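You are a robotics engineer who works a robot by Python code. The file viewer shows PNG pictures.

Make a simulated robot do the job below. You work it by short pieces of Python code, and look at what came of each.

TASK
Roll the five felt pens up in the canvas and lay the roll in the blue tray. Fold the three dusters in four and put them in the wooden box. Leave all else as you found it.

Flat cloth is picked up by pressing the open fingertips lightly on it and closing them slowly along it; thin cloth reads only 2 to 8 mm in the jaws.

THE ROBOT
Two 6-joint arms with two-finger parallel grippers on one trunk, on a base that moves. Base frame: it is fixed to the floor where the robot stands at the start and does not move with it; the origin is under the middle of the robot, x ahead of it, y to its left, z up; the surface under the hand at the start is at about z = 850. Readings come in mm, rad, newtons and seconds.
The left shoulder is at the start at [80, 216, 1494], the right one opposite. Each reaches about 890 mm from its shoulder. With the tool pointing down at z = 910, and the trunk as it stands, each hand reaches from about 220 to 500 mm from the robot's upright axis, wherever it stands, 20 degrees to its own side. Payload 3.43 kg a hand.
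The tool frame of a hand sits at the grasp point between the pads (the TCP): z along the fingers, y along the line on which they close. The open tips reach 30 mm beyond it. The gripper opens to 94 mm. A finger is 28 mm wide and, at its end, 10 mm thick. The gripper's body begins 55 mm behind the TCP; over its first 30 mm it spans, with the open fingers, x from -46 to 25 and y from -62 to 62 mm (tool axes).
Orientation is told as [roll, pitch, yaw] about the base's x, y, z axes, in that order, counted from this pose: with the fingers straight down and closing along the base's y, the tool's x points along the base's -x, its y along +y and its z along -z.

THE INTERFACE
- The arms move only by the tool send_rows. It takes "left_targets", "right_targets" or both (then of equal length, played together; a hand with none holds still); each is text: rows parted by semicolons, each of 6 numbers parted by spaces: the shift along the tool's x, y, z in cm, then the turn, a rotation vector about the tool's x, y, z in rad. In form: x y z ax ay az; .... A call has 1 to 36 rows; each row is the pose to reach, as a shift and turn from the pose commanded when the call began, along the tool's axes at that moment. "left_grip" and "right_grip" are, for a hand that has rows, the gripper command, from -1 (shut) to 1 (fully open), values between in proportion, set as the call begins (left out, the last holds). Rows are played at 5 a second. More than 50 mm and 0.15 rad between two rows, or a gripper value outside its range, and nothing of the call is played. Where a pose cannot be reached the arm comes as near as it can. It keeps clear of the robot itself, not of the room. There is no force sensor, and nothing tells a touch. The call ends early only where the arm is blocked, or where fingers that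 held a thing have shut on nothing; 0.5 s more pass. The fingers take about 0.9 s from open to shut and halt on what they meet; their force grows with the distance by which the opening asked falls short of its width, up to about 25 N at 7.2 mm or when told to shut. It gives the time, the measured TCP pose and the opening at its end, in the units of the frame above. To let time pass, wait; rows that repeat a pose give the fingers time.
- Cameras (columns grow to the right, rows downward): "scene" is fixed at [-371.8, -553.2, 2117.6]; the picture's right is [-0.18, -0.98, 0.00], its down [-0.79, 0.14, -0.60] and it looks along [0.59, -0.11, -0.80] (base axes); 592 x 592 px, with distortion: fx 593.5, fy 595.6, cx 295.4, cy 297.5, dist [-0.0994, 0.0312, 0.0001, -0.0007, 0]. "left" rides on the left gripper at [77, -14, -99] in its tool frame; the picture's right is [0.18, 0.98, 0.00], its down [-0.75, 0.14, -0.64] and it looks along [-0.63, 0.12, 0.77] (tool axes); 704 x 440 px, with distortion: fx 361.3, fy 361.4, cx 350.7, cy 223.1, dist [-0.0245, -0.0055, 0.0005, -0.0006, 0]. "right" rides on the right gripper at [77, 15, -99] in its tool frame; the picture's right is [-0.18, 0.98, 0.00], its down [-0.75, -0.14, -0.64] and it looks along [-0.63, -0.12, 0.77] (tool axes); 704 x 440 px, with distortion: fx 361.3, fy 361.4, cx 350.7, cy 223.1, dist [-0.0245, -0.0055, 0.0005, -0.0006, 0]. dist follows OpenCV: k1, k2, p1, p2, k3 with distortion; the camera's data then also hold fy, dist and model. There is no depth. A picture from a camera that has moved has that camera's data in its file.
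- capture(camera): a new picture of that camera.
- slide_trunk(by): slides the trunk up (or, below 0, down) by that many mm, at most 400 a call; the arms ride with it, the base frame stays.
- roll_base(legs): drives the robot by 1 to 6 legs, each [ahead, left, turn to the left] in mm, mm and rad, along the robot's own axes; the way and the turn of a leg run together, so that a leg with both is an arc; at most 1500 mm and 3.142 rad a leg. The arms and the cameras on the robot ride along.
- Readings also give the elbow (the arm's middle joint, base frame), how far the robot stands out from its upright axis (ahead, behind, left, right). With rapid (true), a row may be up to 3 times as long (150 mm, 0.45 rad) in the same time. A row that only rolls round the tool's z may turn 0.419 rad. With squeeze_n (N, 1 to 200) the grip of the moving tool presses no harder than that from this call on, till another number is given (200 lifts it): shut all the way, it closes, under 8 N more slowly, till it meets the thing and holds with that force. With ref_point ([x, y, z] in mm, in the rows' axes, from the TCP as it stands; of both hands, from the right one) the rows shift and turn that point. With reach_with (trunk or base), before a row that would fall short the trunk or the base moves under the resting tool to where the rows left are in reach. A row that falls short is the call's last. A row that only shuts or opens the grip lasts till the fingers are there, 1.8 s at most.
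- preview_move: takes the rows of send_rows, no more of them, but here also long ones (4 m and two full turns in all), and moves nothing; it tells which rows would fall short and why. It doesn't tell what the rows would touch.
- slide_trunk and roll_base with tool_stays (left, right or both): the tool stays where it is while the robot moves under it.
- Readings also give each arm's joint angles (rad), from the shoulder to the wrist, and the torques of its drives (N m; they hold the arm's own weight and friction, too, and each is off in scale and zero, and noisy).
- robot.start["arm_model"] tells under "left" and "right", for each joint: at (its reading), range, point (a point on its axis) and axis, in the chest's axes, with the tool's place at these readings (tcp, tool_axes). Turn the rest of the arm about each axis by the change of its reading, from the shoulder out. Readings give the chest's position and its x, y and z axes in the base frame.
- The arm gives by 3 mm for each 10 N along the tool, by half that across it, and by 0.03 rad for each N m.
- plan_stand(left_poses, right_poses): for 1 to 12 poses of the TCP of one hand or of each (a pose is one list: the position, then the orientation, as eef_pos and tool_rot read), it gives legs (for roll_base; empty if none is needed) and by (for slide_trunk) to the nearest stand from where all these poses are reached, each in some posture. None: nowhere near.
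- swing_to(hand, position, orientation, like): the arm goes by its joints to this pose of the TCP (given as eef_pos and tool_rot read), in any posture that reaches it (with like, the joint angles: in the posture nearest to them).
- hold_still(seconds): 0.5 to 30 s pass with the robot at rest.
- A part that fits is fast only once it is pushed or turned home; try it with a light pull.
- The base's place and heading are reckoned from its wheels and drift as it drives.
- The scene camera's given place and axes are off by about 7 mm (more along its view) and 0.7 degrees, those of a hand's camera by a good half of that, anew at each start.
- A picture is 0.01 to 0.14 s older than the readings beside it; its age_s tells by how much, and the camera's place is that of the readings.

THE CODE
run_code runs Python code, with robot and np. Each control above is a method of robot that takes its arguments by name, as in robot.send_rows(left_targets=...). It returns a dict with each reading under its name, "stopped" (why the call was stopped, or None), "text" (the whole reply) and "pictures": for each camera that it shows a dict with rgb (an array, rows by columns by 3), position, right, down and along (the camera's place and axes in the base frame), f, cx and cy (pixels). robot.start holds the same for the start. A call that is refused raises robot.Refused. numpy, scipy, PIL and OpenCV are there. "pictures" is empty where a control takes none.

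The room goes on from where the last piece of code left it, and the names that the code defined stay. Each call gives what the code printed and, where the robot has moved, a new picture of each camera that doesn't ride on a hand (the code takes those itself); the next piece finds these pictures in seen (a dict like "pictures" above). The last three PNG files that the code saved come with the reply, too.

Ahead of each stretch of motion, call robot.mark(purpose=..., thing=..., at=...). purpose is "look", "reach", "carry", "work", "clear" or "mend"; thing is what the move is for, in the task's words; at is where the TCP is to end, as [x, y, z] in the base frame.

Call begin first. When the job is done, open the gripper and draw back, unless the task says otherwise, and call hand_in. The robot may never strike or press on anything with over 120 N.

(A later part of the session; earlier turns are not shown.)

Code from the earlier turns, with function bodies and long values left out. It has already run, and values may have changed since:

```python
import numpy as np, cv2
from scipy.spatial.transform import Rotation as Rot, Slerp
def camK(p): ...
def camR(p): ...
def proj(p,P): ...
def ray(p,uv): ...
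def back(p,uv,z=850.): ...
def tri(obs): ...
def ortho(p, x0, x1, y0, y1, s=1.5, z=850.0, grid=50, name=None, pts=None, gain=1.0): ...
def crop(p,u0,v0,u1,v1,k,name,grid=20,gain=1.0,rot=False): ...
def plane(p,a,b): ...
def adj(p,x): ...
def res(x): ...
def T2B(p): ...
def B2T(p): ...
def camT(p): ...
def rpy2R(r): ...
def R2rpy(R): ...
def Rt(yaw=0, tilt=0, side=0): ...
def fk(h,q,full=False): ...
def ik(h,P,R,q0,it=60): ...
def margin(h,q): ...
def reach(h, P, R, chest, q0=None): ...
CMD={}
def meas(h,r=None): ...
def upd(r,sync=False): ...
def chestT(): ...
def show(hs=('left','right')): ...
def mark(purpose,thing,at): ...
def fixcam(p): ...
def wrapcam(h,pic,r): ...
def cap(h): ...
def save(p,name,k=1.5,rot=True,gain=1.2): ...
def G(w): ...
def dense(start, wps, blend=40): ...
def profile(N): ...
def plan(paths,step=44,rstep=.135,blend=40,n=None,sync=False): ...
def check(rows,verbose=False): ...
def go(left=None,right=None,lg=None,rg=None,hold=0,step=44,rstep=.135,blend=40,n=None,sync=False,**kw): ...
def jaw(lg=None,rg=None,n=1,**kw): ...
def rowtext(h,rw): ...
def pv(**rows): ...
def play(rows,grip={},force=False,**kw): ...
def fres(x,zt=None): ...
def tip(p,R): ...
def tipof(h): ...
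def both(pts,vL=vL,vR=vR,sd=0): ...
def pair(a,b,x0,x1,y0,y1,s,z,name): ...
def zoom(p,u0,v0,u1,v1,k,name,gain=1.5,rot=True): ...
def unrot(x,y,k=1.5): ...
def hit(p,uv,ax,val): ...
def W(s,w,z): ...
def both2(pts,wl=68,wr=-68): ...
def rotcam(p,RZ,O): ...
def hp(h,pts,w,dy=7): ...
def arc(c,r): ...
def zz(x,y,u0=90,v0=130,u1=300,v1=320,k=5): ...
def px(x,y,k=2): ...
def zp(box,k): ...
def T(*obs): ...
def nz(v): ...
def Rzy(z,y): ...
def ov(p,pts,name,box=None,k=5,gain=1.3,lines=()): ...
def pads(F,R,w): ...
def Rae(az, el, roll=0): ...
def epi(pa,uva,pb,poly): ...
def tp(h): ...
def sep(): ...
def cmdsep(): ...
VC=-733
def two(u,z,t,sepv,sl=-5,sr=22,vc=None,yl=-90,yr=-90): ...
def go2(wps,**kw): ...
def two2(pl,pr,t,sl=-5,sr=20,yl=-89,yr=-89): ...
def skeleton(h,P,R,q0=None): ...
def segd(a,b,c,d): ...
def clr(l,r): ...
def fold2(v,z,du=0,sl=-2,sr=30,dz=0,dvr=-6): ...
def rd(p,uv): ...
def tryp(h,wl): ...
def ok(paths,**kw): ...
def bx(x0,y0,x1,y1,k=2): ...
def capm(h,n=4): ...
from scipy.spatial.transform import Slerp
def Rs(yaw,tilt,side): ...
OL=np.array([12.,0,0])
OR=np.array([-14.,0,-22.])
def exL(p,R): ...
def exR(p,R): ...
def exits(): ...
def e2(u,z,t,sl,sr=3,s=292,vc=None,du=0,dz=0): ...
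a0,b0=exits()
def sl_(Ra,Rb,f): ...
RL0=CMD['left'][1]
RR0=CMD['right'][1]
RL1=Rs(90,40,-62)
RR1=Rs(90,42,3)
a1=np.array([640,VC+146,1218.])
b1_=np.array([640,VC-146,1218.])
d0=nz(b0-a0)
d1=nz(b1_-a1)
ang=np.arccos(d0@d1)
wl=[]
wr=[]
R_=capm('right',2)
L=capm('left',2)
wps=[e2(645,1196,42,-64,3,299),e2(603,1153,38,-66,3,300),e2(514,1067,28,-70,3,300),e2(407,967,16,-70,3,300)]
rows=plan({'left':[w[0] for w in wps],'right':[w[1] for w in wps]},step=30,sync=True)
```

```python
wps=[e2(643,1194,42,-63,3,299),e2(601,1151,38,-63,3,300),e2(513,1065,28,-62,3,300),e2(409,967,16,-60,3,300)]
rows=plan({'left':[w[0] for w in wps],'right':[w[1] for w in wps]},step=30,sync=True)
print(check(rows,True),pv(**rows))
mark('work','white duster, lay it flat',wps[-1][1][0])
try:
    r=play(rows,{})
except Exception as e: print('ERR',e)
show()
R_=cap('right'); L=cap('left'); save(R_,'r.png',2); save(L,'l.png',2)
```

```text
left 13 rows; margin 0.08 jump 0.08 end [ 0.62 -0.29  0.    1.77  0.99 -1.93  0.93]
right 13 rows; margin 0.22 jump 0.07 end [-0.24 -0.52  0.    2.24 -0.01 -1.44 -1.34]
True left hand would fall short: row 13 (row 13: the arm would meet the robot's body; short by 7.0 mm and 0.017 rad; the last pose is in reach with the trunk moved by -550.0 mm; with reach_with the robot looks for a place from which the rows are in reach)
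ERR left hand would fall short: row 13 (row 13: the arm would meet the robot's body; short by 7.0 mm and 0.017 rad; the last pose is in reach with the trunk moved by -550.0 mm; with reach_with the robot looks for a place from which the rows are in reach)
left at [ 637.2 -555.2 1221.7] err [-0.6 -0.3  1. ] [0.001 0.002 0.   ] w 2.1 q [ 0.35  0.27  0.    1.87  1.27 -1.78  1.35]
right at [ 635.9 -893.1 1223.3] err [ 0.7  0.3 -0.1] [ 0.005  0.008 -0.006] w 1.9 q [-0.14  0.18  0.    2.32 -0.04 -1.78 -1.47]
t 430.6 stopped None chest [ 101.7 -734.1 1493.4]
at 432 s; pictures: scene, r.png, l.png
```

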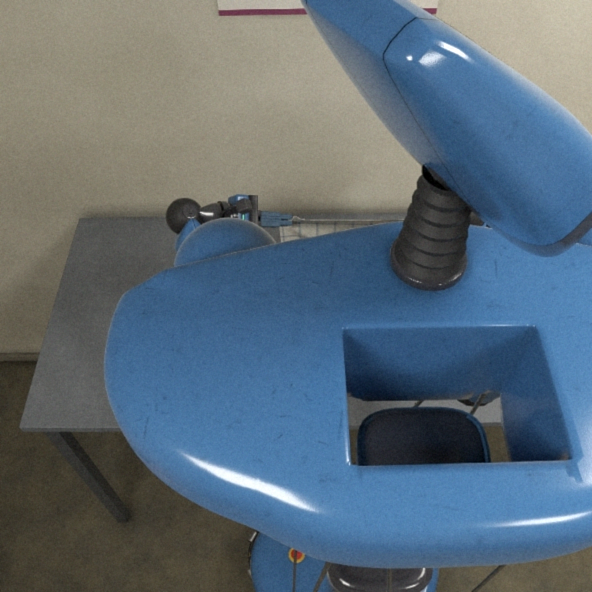

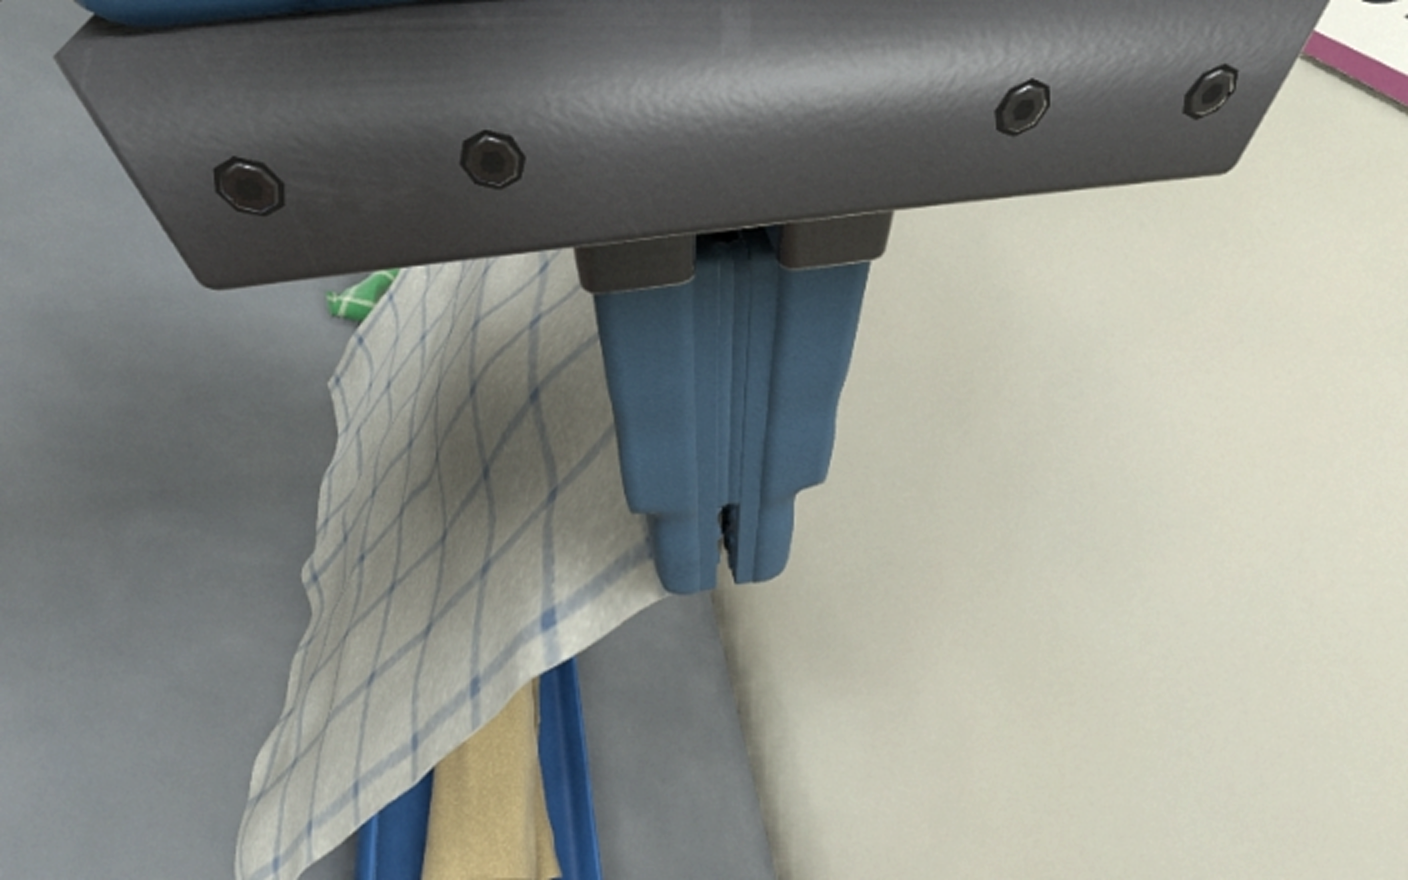

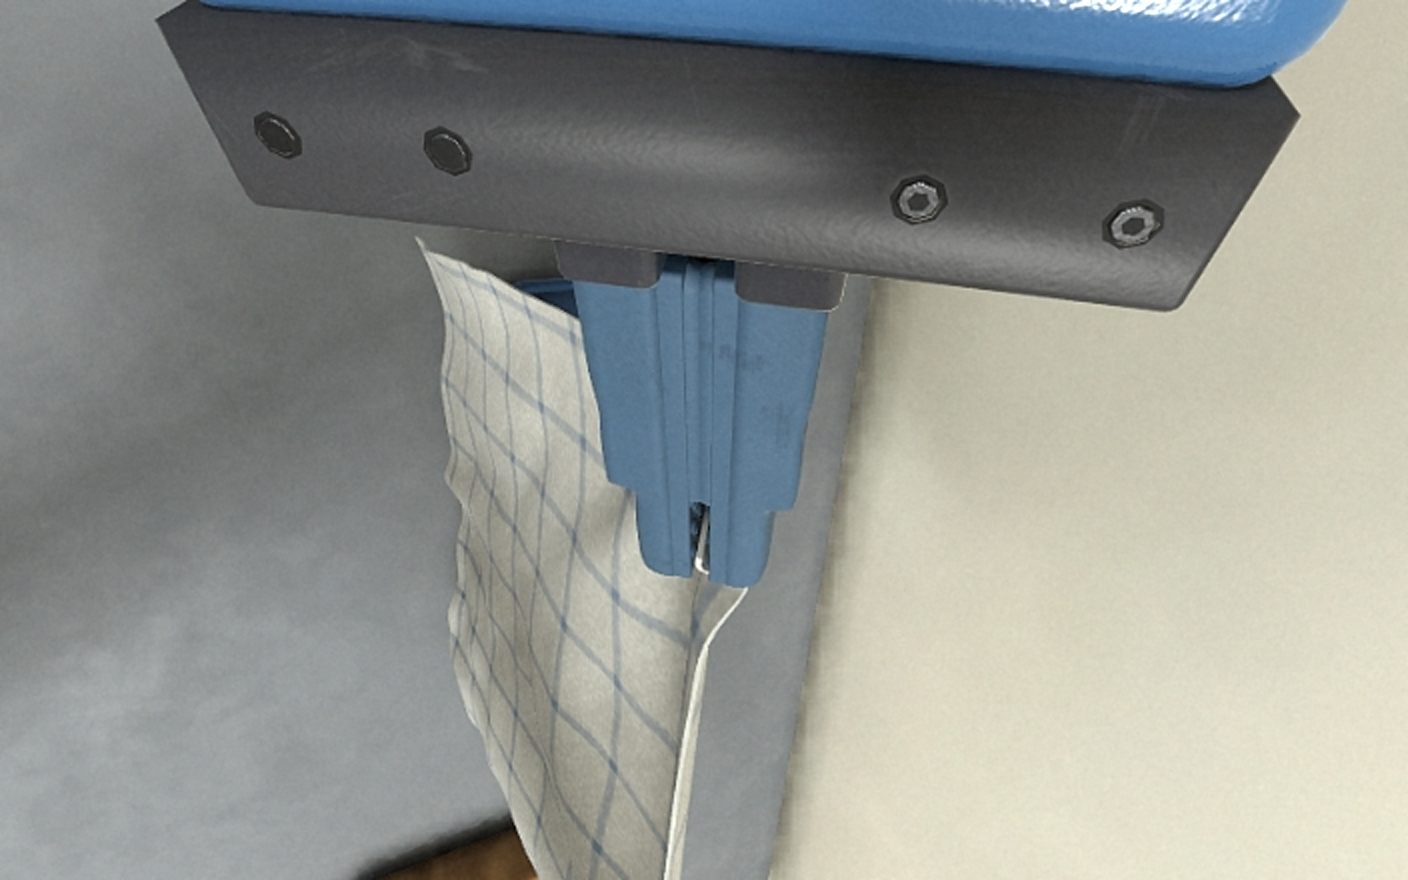

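```python
for last in [e2(418,975,8,-63,3,300),e2(425,982,6,-63,3,300),e2(435,990,8,-63,3,300)]:
    wps=[e2(643,1194,42,-63,3,299),e2(601,1151,36,-63,3,300),e2(513,1065,24,-63,3,300),last]
    rows=plan({'left':[w[0] for w in wps],'right':[w[1] for w in wps]},step=30,sync=True)
    c=check(rows,True); t=pv(**rows); print(c,t)
    if 'fall short' not in t: break
mark('work','white duster, lay it flat',wps[-1][1][0])
try:
    r=play(rows,{})
except Exception as e: print('ERR',e)
show()
R_=cap('right'); L=cap('left'); save(R_,'r.png',2); save(L,'l.png',2)
```

```text
left 13 rows; margin 0.02 jump 0.08 end [ 0.58 -0.22  0.    1.71  1.01 -1.99  1.09]
right 13 rows; margin 0.23 jump 0.06 end [-0.19 -0.4   0.    2.21  0.02 -1.66 -1.37]
True every row is in reach
left at [ 416.7 -551.9  977.5] err [-0.9 -1.1 -0.4] [-0.007 -0.002  0.001] w 2.1 q [ 0.59 -0.22  0.    1.71  1.02 -1.99  1.09]
right at [ 416.8 -897.2  982.8] err [-0.1  0.2  0.6] [0.007 0.004 0.   ] w 1.9 q [-0.19 -0.4   0.    2.21  0.03 -1.67 -1.38]
t 435.4 stopped None chest [ 101.5 -733.9 1493.4]
at 436 s; pictures: scene, r.png, l.png
```

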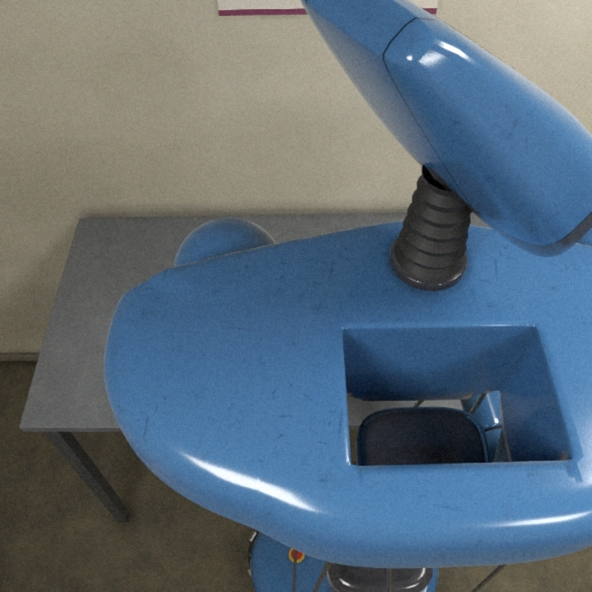

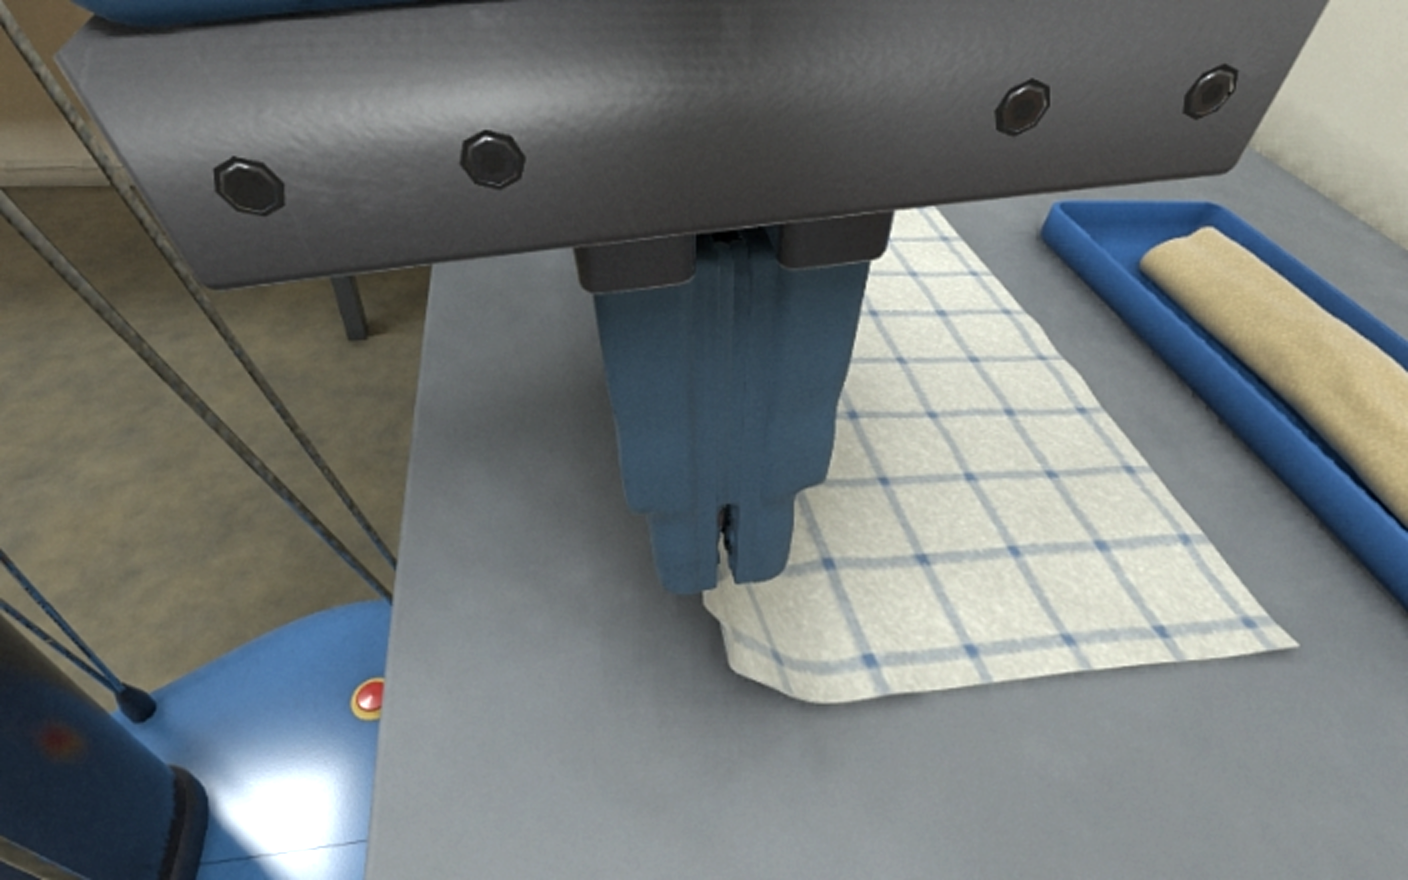

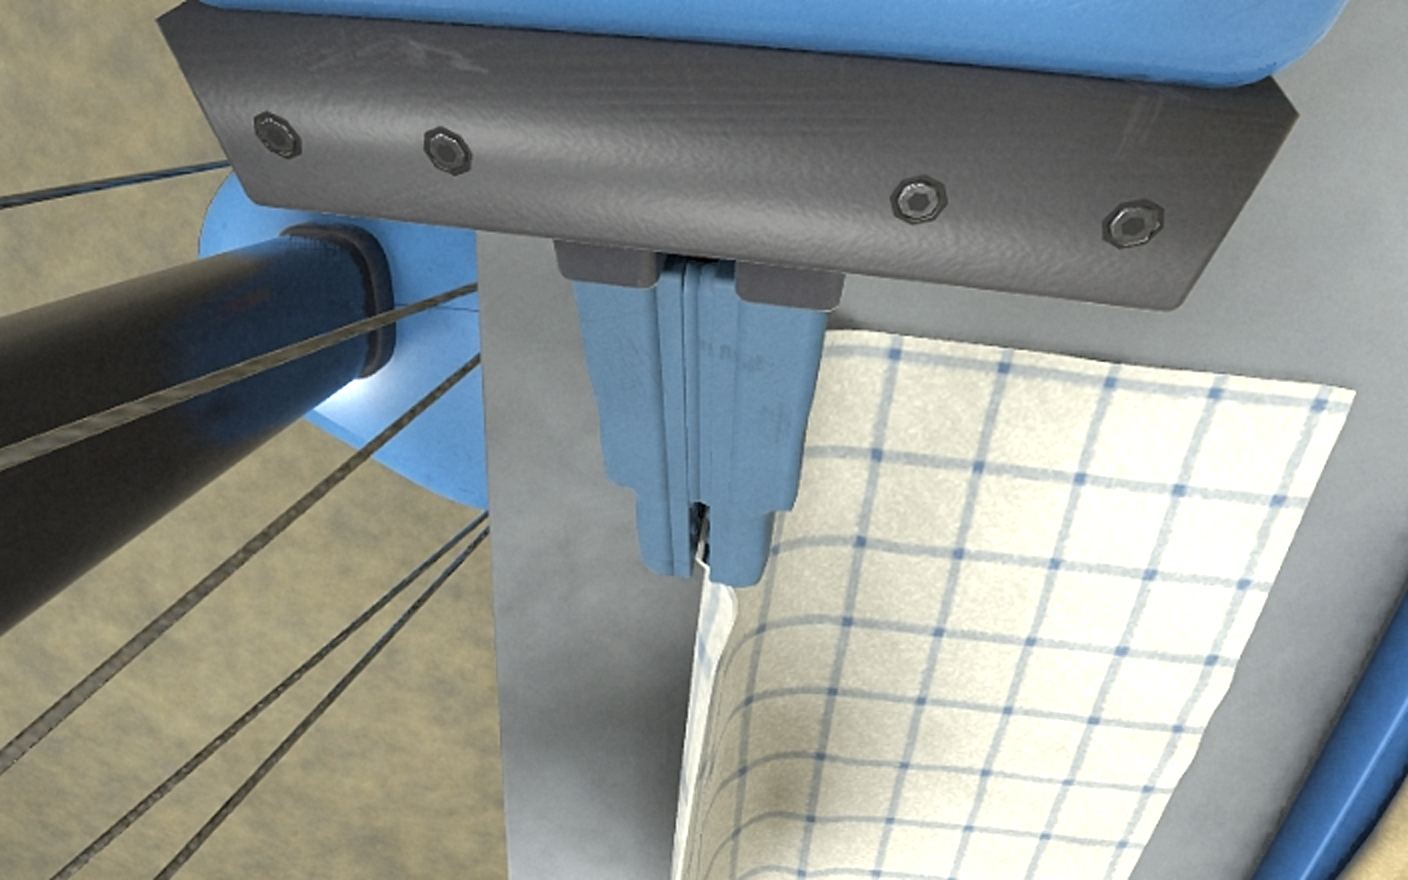

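```python
print('far left',back(L,px(1356,391),851),'left edge',back(L,px(850,330),851),back(L,px(1112,365),851))
print('far right',back(R_,px(1298,645),851),'right edge',back(R_,px(830,703),851),back(R_,px(1080,670),851))
print('far mid',back(L,px(1232,685),851),back(L,px(1135,880),851),back(R_,px(1083,380),851),back(R_,px(936,208),851))
print('pitch',[back(R_,px(*p),851).round(1) for p in [(1249,622),(1162,631),(1068,640),(972,650),(870,661)]])
print([back(L,px(*p),851).round(1) for p in [(1320,405),(1215,393),(1110,381),(1003,368),(895,355)]])
print(exits())
```

```text
far left [ 649.29347314 -568.07150024  851.        ] left edge [ 463.85855485 -563.42219636  851.        ] [ 557.83876837 -567.18737809  851.        ]
far right [ 661.93507671 -898.53553977  851.        ] right edge [ 473.63601045 -894.286021    851.        ] [ 566.28028506 -895.2645291   851.        ]
far mid [ 656.44507243 -704.8417665   851.        ] [ 658.09514579 -835.71965425  851.        ] [ 658.7764698 -748.4765351  851.       ] [ 651.88036576 -575.21862866  851.        ]
pitch [array([ 648. , -886.8,  851. ]), array([ 608.1, -885.5,  851. ]), array([ 568.1, -883.9,  851. ]), array([ 529.9, -882.9,  851. ]), array([ 491.8, -882.1,  851. ])]
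[array([ 638.3, -574.6,  851. ]), array([ 598.1, -573.9,  851. ]), array([ 559. , -573.1,  851. ]), array([ 519.9, -572. ,  851. ]), array([ 481. , -570.9,  851. ])]
(array([ 418., -583.,  975.]), array([ 418., -883.,  975.]))
at 436 s; pictures: none, as the robot has not moved
```

```python
def e3(ul,ur,zl,zr,tl,tr,sl,vl=-582.5,vr=-880,sr=3):
    return exL([ul,vl,zl],Rs(90,tl,sl)),exR([ur,vr,zr],Rs(92,tr,sr))
wps=[e3(476,484,990,990,5,5,-60),e3(562,573,960,962,-2,-3,-54),e3(606,619,908,911,-7,-10,-47,vr=-879),e3(629,644,875,881,-9,-14,-42,vr=-878.5)]
for w in wps: print((w[0][0]+30*w[0][1][:,2]).round(1),(w[1][0]+30*w[1][1][:,2]).round(1))
rows=plan({'left':[w[0] for w in wps],'right':[w[1] for w in wps]},step=28,sync=True,blend=30)
print(check(rows,True),pv(**rows))
P,R=wps[-1][0]
for q in [(-14,0,30),(-14,-11,30),(-14,11,30),(-46,62,-55),(-46,-62,-55),(-46,62,-85),(-46,-62,-85)]: print(q,(P+R@np.array(q)).round(1))
```

```text
[ 476.9 -576.5  979.6] [ 486.5 -892.8  967.4]
[ 561.7 -575.4  950.3] [ 572.3 -892.8  939.3]
[ 604.9 -574.3  899.3] [ 615.5 -891.8  888.6]
[ 627.7 -573.6  867.1] [ 639.  -891.3  858.9]
left 11 rows; margin 0.03 jump 0.17 end [ 0.21  0.49  0.    0.7   0.68 -1.53  1.27]
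right 11 rows; margin 0.16 jump 0.22 end [-0.08  0.54  0.    0.78  0.07 -1.56 -1.52]
True every row is in reach
(-14, 0, 30) [ 626.3 -563.2  857.8]
(-14, -11, 30) [ 637.1 -563.2  856.1]
(-14, 11, 30) [ 615.4 -563.2  859.5]
(-46, 62, -55) [ 571.6 -482.5  908.8]
(-46, -62, -55) [ 694.  -482.5  889.4]
(-46, 62, -85) [ 575.1 -462.4  930.8]
(-46, -62, -85) [ 697.5 -462.4  911.4]
at 436 s; pictures: scene
```

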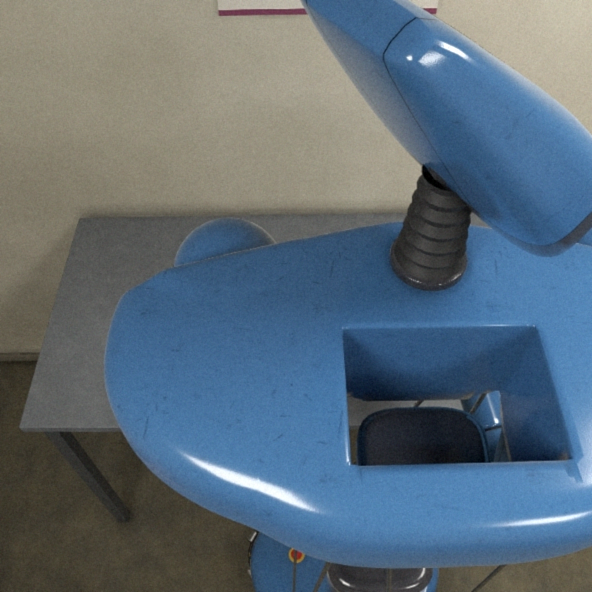

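```python
mark('work','white duster, first fold',wps[-1][1][0])
try:
    r=play(rows,{})
except Exception as e: print('ERR',e)
show()
R_=cap('right'); L=cap('left'); save(R_,'r.png',2); save(L,'l.png',2)
```

```text
left at [ 631.1 -555.1  890. ] err [-0.2 -1.6  0.9] [-0.008  0.003 -0.004] w 2.3 q [ 0.21  0.5   0.    0.69  0.69 -1.54  1.27]
right at [ 644.7 -891.9  888.3] err [-1.5  1.   0.4] [0.007 0.    0.001] w 1.9 q [-0.08  0.53  0.    0.8   0.08 -1.57 -1.52]
t 438.2 stopped None chest [ 101.3 -734.2 1493.4]
at 438 s; pictures: scene, r.png, l.png
```

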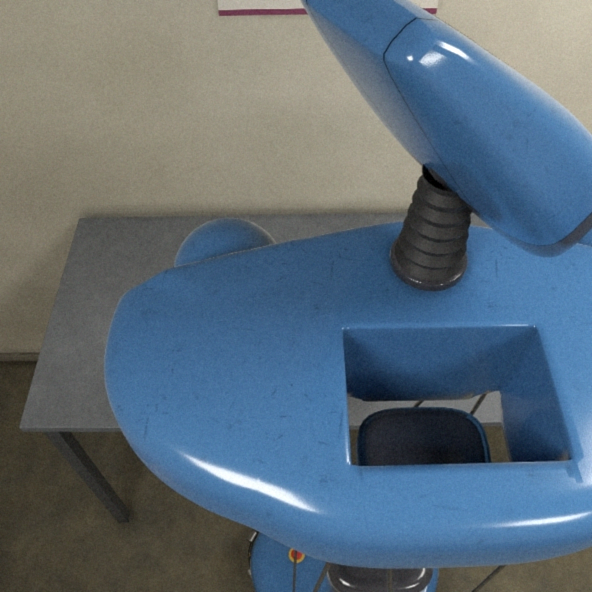

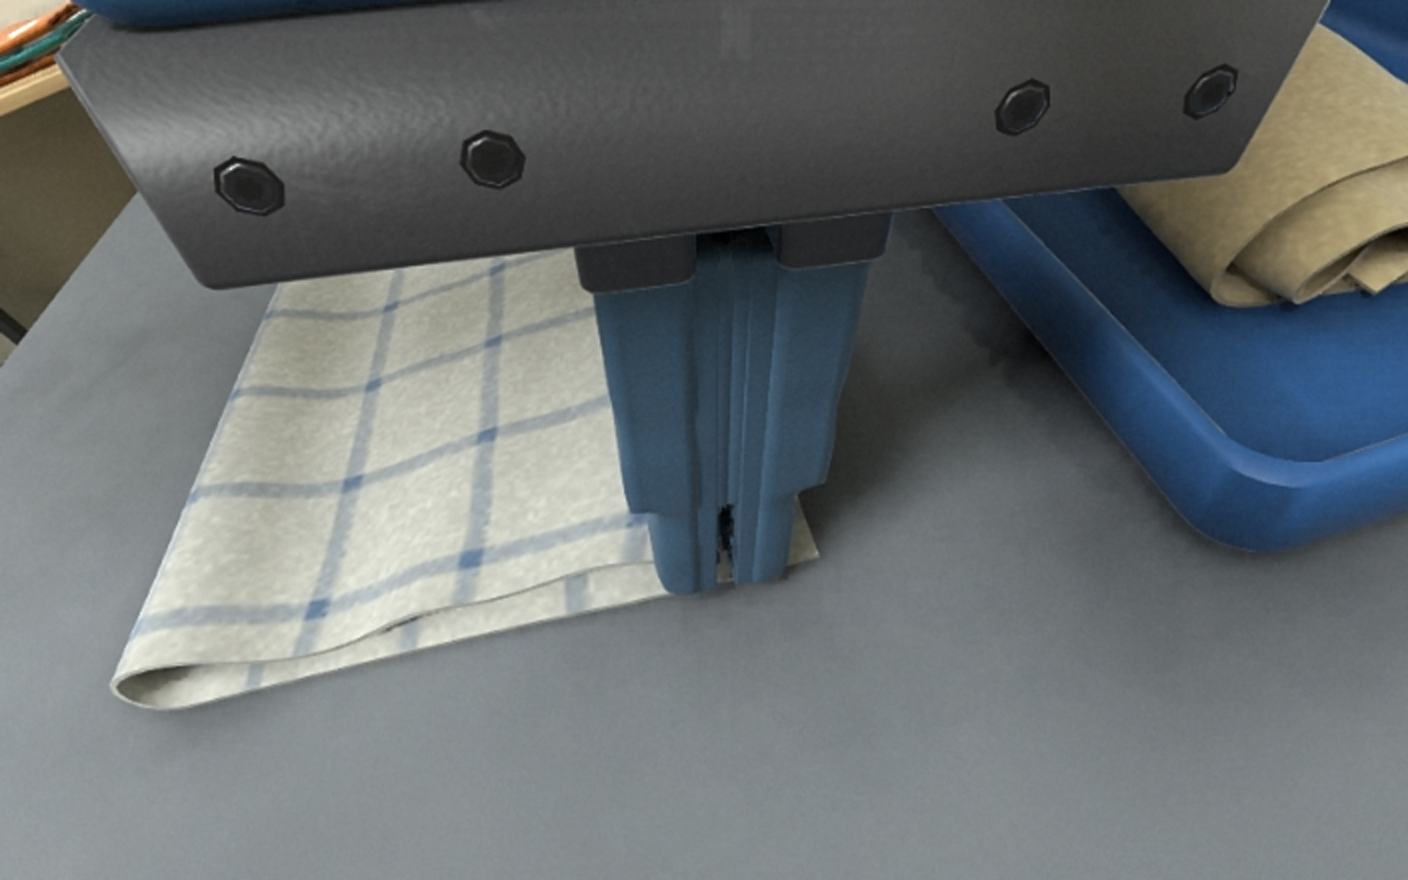

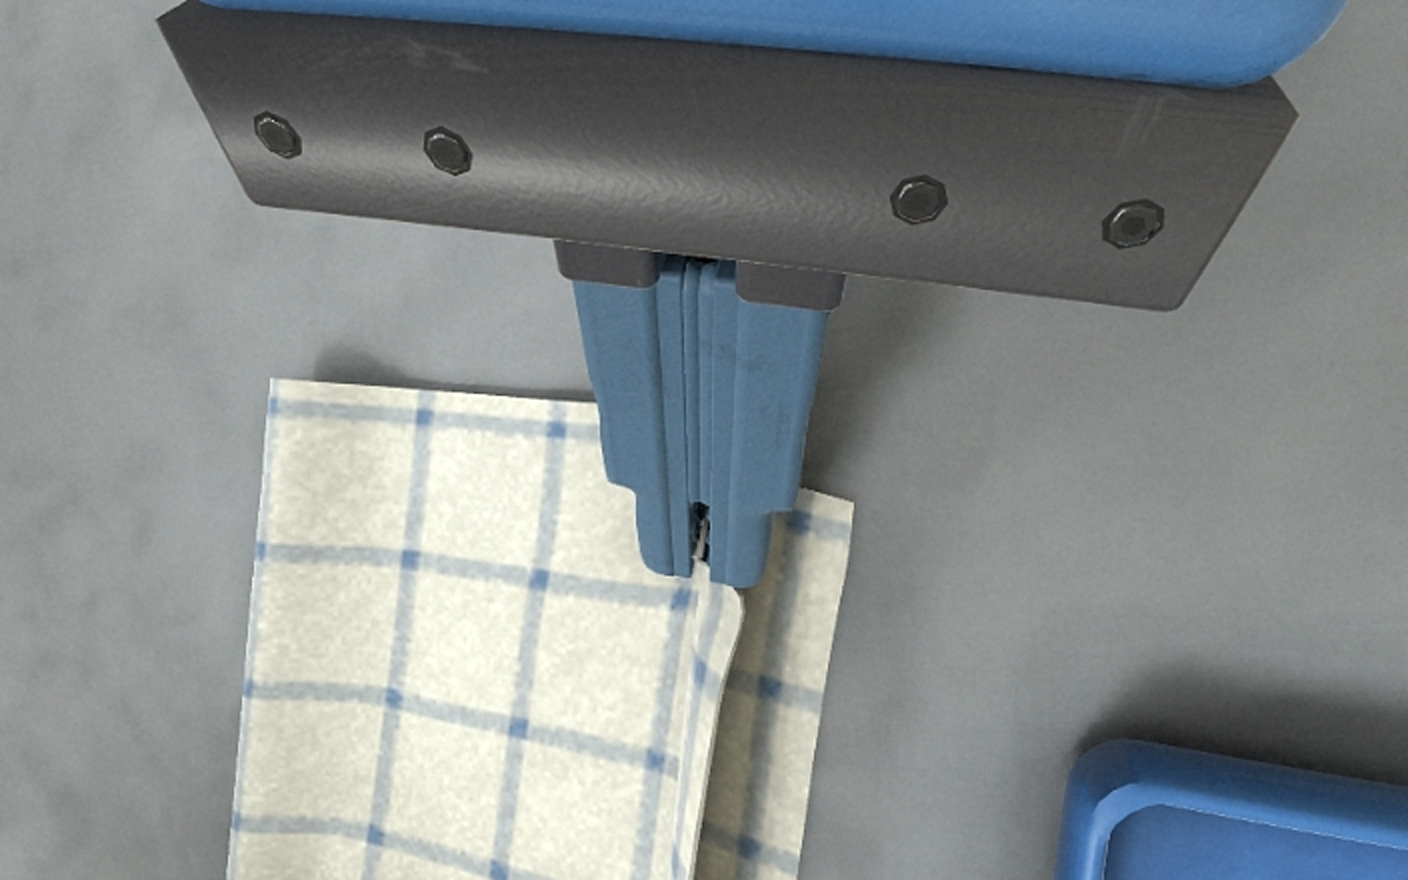

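```python
print('L bottom corner',back(L,px(853,502),851),back(L,px(798,522),851),back(L,px(769,686),851))
for z in (854,858,862):
    print(z,'L top',[back(L,px(*p),z).round(1)[:2] for p in [(272,378),(425,415),(557,429),(411,559),(540,578),(681,598),(394,697),(519,727),(655,761)]])
print('R bottom',[back(R_,px(*p),851).round(1)[:2] for p in [(819,556),(572,613),(405,650),(252,690)]])
for z in (854,858,862):
    print(z,'R top',[back(R_,px(*p),z).round(1)[:2] for p in [(113,686),(303,655),(465,603),(640,563),(318,608),(470,558),(635,522)]])
```

```text
L bottom corner [ 654.82673949 -567.22802285  851.        ] [ 643.32852382 -573.83148648  851.        ] [ 642.12735179 -612.75987461  851.        ]
854 L top [array([ 490.8, -559.8]), array([ 543.2, -563.1]), array([ 581.8, -561.3]), array([ 543.9, -601.5]), array([ 582.2, -598.7]), array([ 619.1, -596. ]), array([ 543.2, -639.6]), array([ 581.3, -637.7]), array([ 618.1, -636.2])]
858 L top [array([ 495.1, -559.5]), array([ 546.3, -562.7]), array([ 583.9, -560.9]), array([ 546.9, -600.2]), array([ 584.2, -597.5]), array([ 620.3, -594.8]), array([ 546.2, -637.4]), array([ 583.4, -635.4]), array([ 619.3, -634. ])]
862 L top [array([ 499.5, -559.2]), array([ 549.3, -562.3]), array([ 586. , -560.6]), array([ 549.9, -598.8]), array([ 586.3, -596.2]), array([ 621.4, -593.6]), array([ 549.3, -635.1]), array([ 585.5, -633.2]), array([ 620.5, -631.8])]
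R bottom [array([ 656.9, -899. ]), array([ 604.7, -897. ]), array([ 566.4, -895.3]), array([ 529.1, -895.3])]
854 R top [array([ 491.7, -886.7]), array([ 543.2, -891.8]), array([ 581.6, -889.6]), array([ 621. , -891.4]), array([ 544.2, -880.4]), array([ 581.8, -878.2]), array([ 620.9, -880.8])]
858 R top [array([ 497. , -889.5]), array([ 546.8, -894.5]), array([ 583.9, -892.4]), array([ 622.1, -894.1]), array([ 547.8, -883.5]), array([ 584.2, -881.3]), array([ 621.9, -883.8])]
862 R top [array([ 502.2, -892.4]), array([ 550.4, -897.2]), array([ 586.3, -895.2]), array([ 623.2, -896.9]), array([ 551.3, -886.6]), array([ 586.5, -884.5]), array([ 623. , -886.9])]
at 438 s; pictures: none, as the robot has not moved
```

```python
wps=[e3(590,603,922,926,-4,-7,-46,vl=-588,vr=-884),e3(578,590,932,936,-3,-5,-48,vl=-593,vr=-886),e3(599,611,902,906,-7,-11,-45,vl=-595,vr=-886),e3(612,626,875,881,-10,-14,-42,vl=-595,vr=-885)]
rows=plan({'left':[w[0] for w in wps],'right':[w[1] for w in wps]},step=22,sync=True,blend=12)
print(check(rows,True),pv(**rows))
mark('work','white duster, line up the first fold',wps[-1][1][0])
try:
    r=play(rows,{})
except Exception as e: print('ERR',e)
show()
R_=cap('right'); L=cap('left'); save(R_,'r.png',2); save(L,'l.png',2)
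```

```text
left 8 rows; margin 0.28 jump 0.18 end [ 0.19  0.42  0.    0.82  0.68 -1.57  1.33]
right 8 rows; margin 0.24 jump 0.2 end [-0.07  0.46  0.    0.92  0.07 -1.61 -1.53]
True every row is in reach
left at [ 614.5 -566.6  890.8] err [ 0.1 -0.6  1.8] [0.    0.002 0.   ] w 2.3 q [ 0.18  0.42  0.    0.83  0.68 -1.58  1.34]
right at [ 627.2 -899.1  888.3] err [-1.   0.3  0.4] [0.004 0.005 0.   ] w 1.9 q [-0.08  0.46  0.    0.92  0.08 -1.62 -1.53]
t 440.3 stopped None chest [ 101.2 -734.2 1493.4]
at 440 s; pictures: scene, r.png, l.png
```

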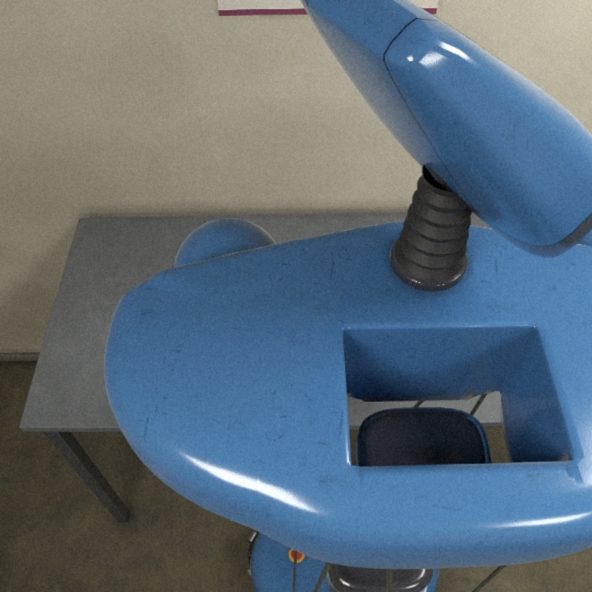

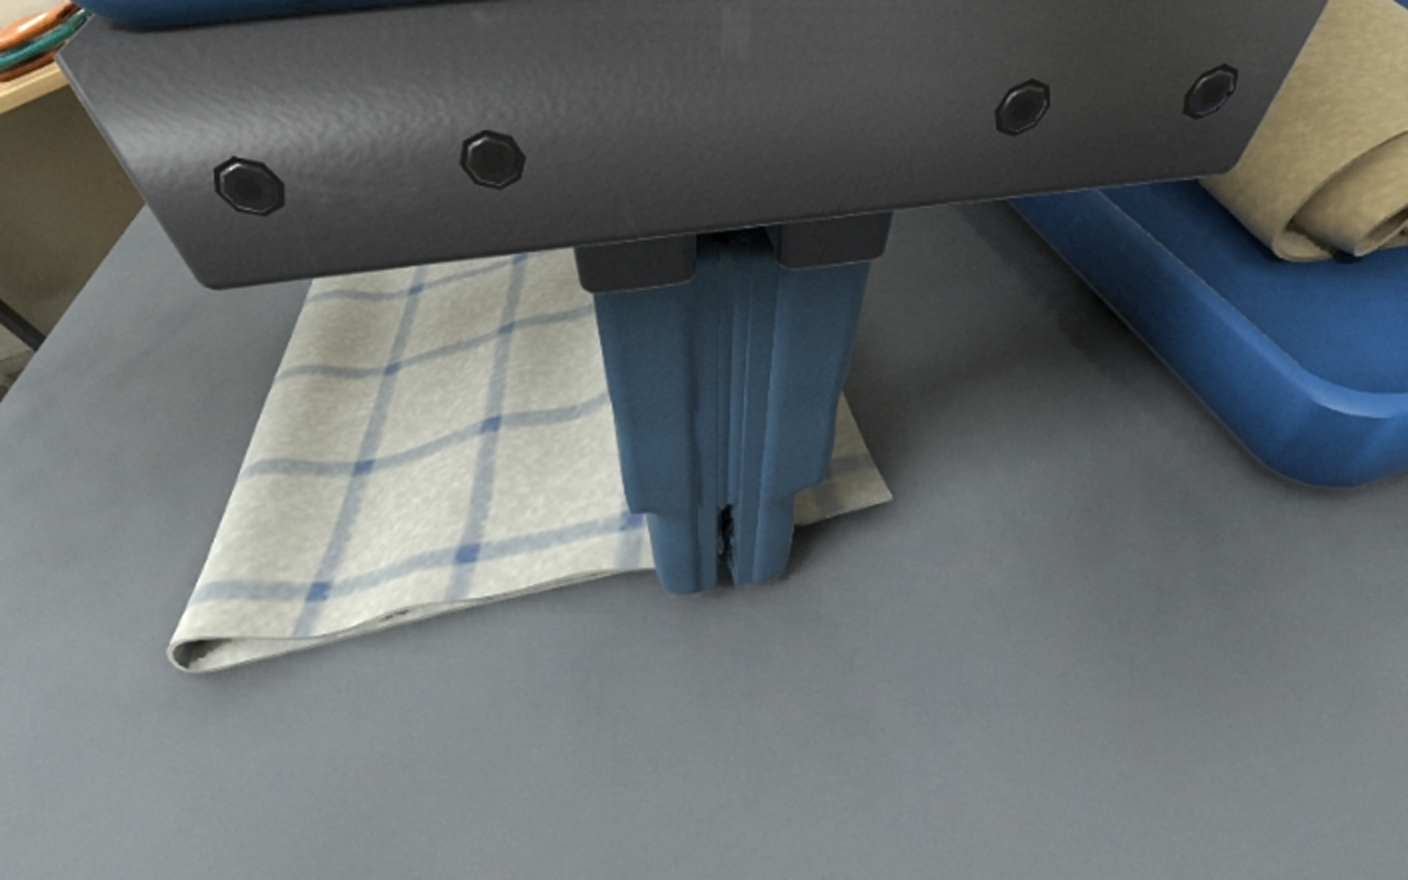

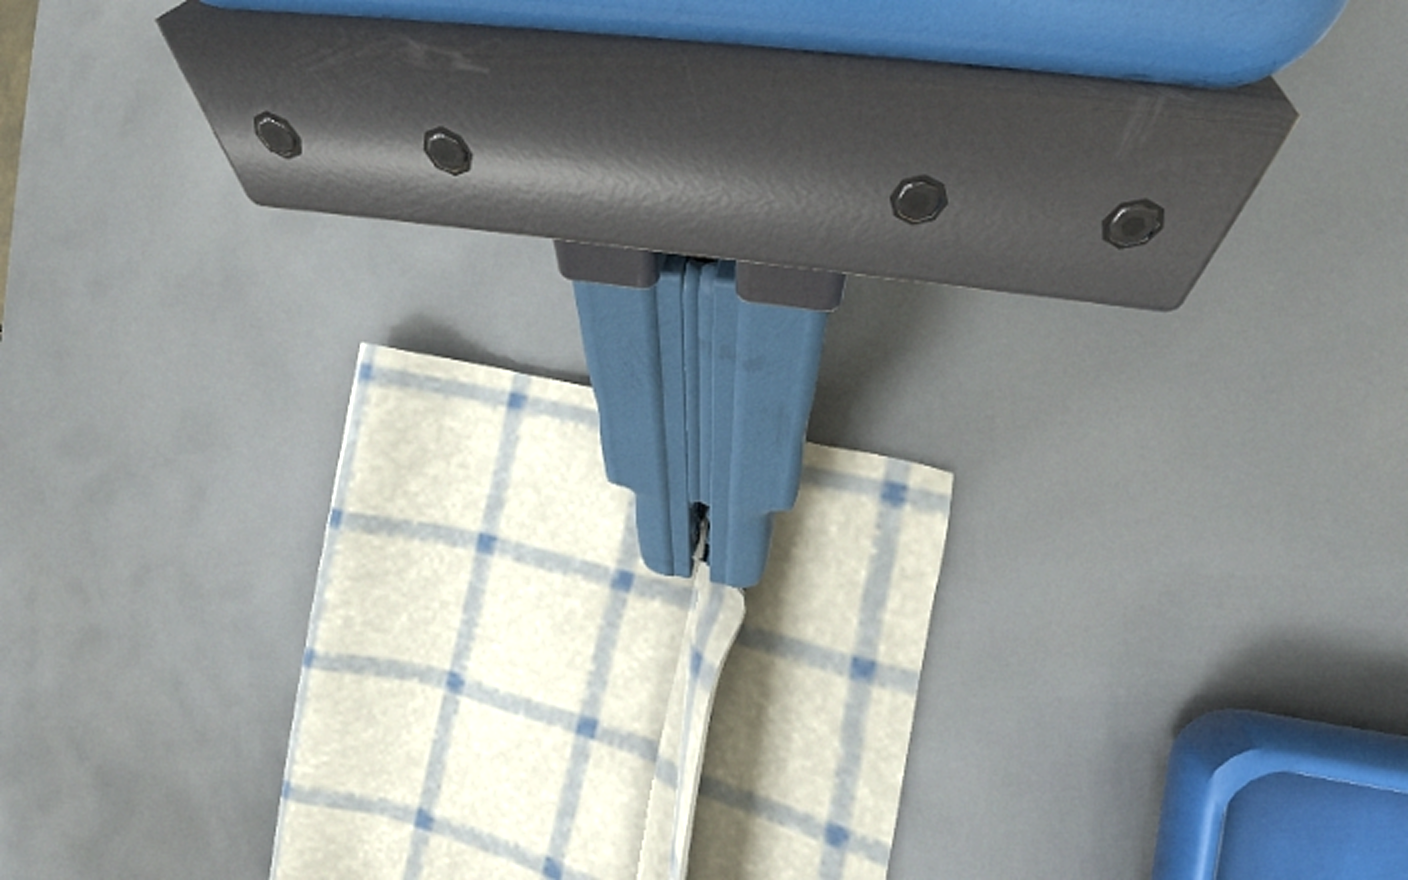

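```python
print('L bottom corner',back(L,px(954,473),851),back(L,px(894,492),851),back(L,px(862,667),851))
for z in (854,858):
    print(z,'L top',[back(L,px(*p),z).round(1)[:2] for p in [(361,342),(517,400),(487,542),(623,581),(455,682),(587,725),(553,867)]])
print('R bottom',[back(R_,px(*p),851).round(1)[:2] for p in [(892,498),(190,670)]])
for z in (854,858,862):
    print(z,'R top',[back(R_,px(*p),z).round(1)[:2] for p in [(168,652),(318,591),(467,553),(632,520),(363,467),(491,424),(391,369),(507,328)]])
zoom(L,*bx(560,420,900,880),4,'z.png',gain=0.95)
```

```text
L bottom corner [ 657.91232275 -568.4162658   851.        ] [ 646.16869528 -574.57522043  851.        ] [ 645.17049944 -614.40789508  851.        ]
854 L top [array([ 500.7, -557.8]), array([ 551.7, -567.1]), array([ 548.2, -604.4]), array([ 586.9, -606.4]), array([ 543.7, -642.8]), array([ 582.6, -643.7]), array([ 578.4, -682.3])]
858 L top [array([ 504.5, -557.9]), array([ 554.1, -566.9]), array([ 550.7, -603.3]), array([ 588.5, -605.3]), array([ 546.4, -640.8]), array([ 584.3, -641.7]), array([ 580.2, -679.3])]
R bottom [array([ 656.8, -897.5]), array([ 491.2, -892.4])]
854 R top [array([ 486.1, -887.9]), array([ 524.9, -882.3]), array([ 563. , -883.4]), array([ 602.4, -887. ]), array([ 529.8, -845.5]), array([ 566.7, -843.8]), array([ 531.8, -806.9]), array([ 569.7, -804.7])]
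858 R top [array([ 491. , -890.9]), array([ 528.5, -885.5]), array([ 565.4, -886.6]), array([ 603.5, -890.1]), array([ 533.2, -850. ]), array([ 569. , -848.3]), array([ 535.2, -812.6]), array([ 571.9, -810.4])]
862 R top [array([ 495.9, -894. ]), array([ 532.1, -888.8]), array([ 567.8, -889.8]), array([ 604.6, -893.2]), array([ 536.7, -854.4]), array([ 571.3, -852.8]), array([ 538.6, -818.2]), array([ 574. , -816.2])]
at 440 s; pictures: z.png
```

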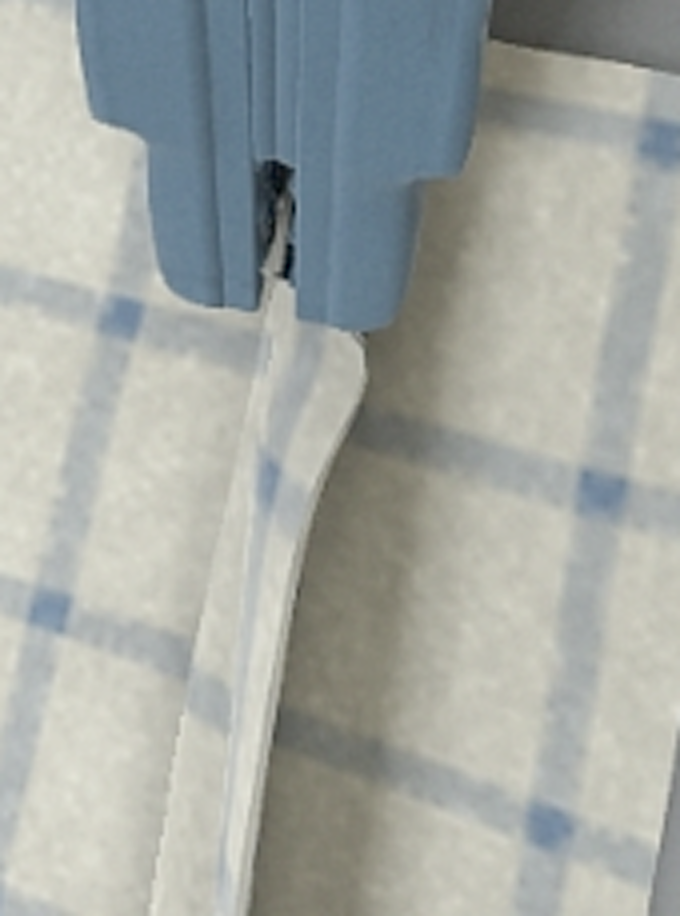

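```python
vl,vr=-585.5,-882.5
wps=[e3(598,606,945,946,-4,-6,-48,vl=-590,vr=-885),e3(535,540,998,998,2,2,-57,vl=-584,vr=-882),e3(462,466,990,990,6,6,-61,vl=-581,vr=-880),e3(432,436,962,962,7,7,-62,vl=-580,vr=-879)]
wps2=[e3(480,484,985,985,5,5,-60,vl=-581,vr=-880),e3(556,564,962,963,-2,-3,-54,vl=-583,vr=-881),e3(595,606,910,912,-7,-10,-47,vl=vl,vr=vr),e3(614,627.5,875,881,-10,-14,-42,vl=vl,vr=-881.5)]
wps=wps[:3]
rows=plan({'left':[w[0] for w in wps+wps2[1:]],'right':[w[1] for w in wps+wps2[1:]]},step=28,sync=True,blend=16)
print(check(rows,True),pv(**rows))
mark('mend','white duster, lay the first fold straight',wps2[-1][1][0])
try:
    r=play(rows,{})
except Exception as e: print('ERR',e)
show()
R_=cap('right'); L=cap('left'); save(R_,'r.png',2); save(L,'l.png',2)
```

```text
left 17 rows; margin 0.07 jump 0.17 end [ 0.21  0.44  0.    0.79  0.68 -1.57  1.31]
right 17 rows; margin 0.12 jump 0.21 end [-0.08  0.46  0.    0.91  0.07 -1.61 -1.52]
True every row is in reach
left at [ 616.2 -557.9  890.5] err [-0.3 -1.4  1.5] [-0.005  0.002  0.003] w 2.1 q [ 0.21  0.43  0.    0.81  0.68 -1.58  1.31]
right at [ 628.8 -894.5  888.5] err [-0.9  1.4  0.6] [0.006 0.005 0.001] w 1.9 q [-0.08  0.46  0.    0.91  0.08 -1.62 -1.52]
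t 444.1 stopped None chest [ 101.5 -734.1 1493.4]
at 444 s; pictures: scene, r.png, l.png
```

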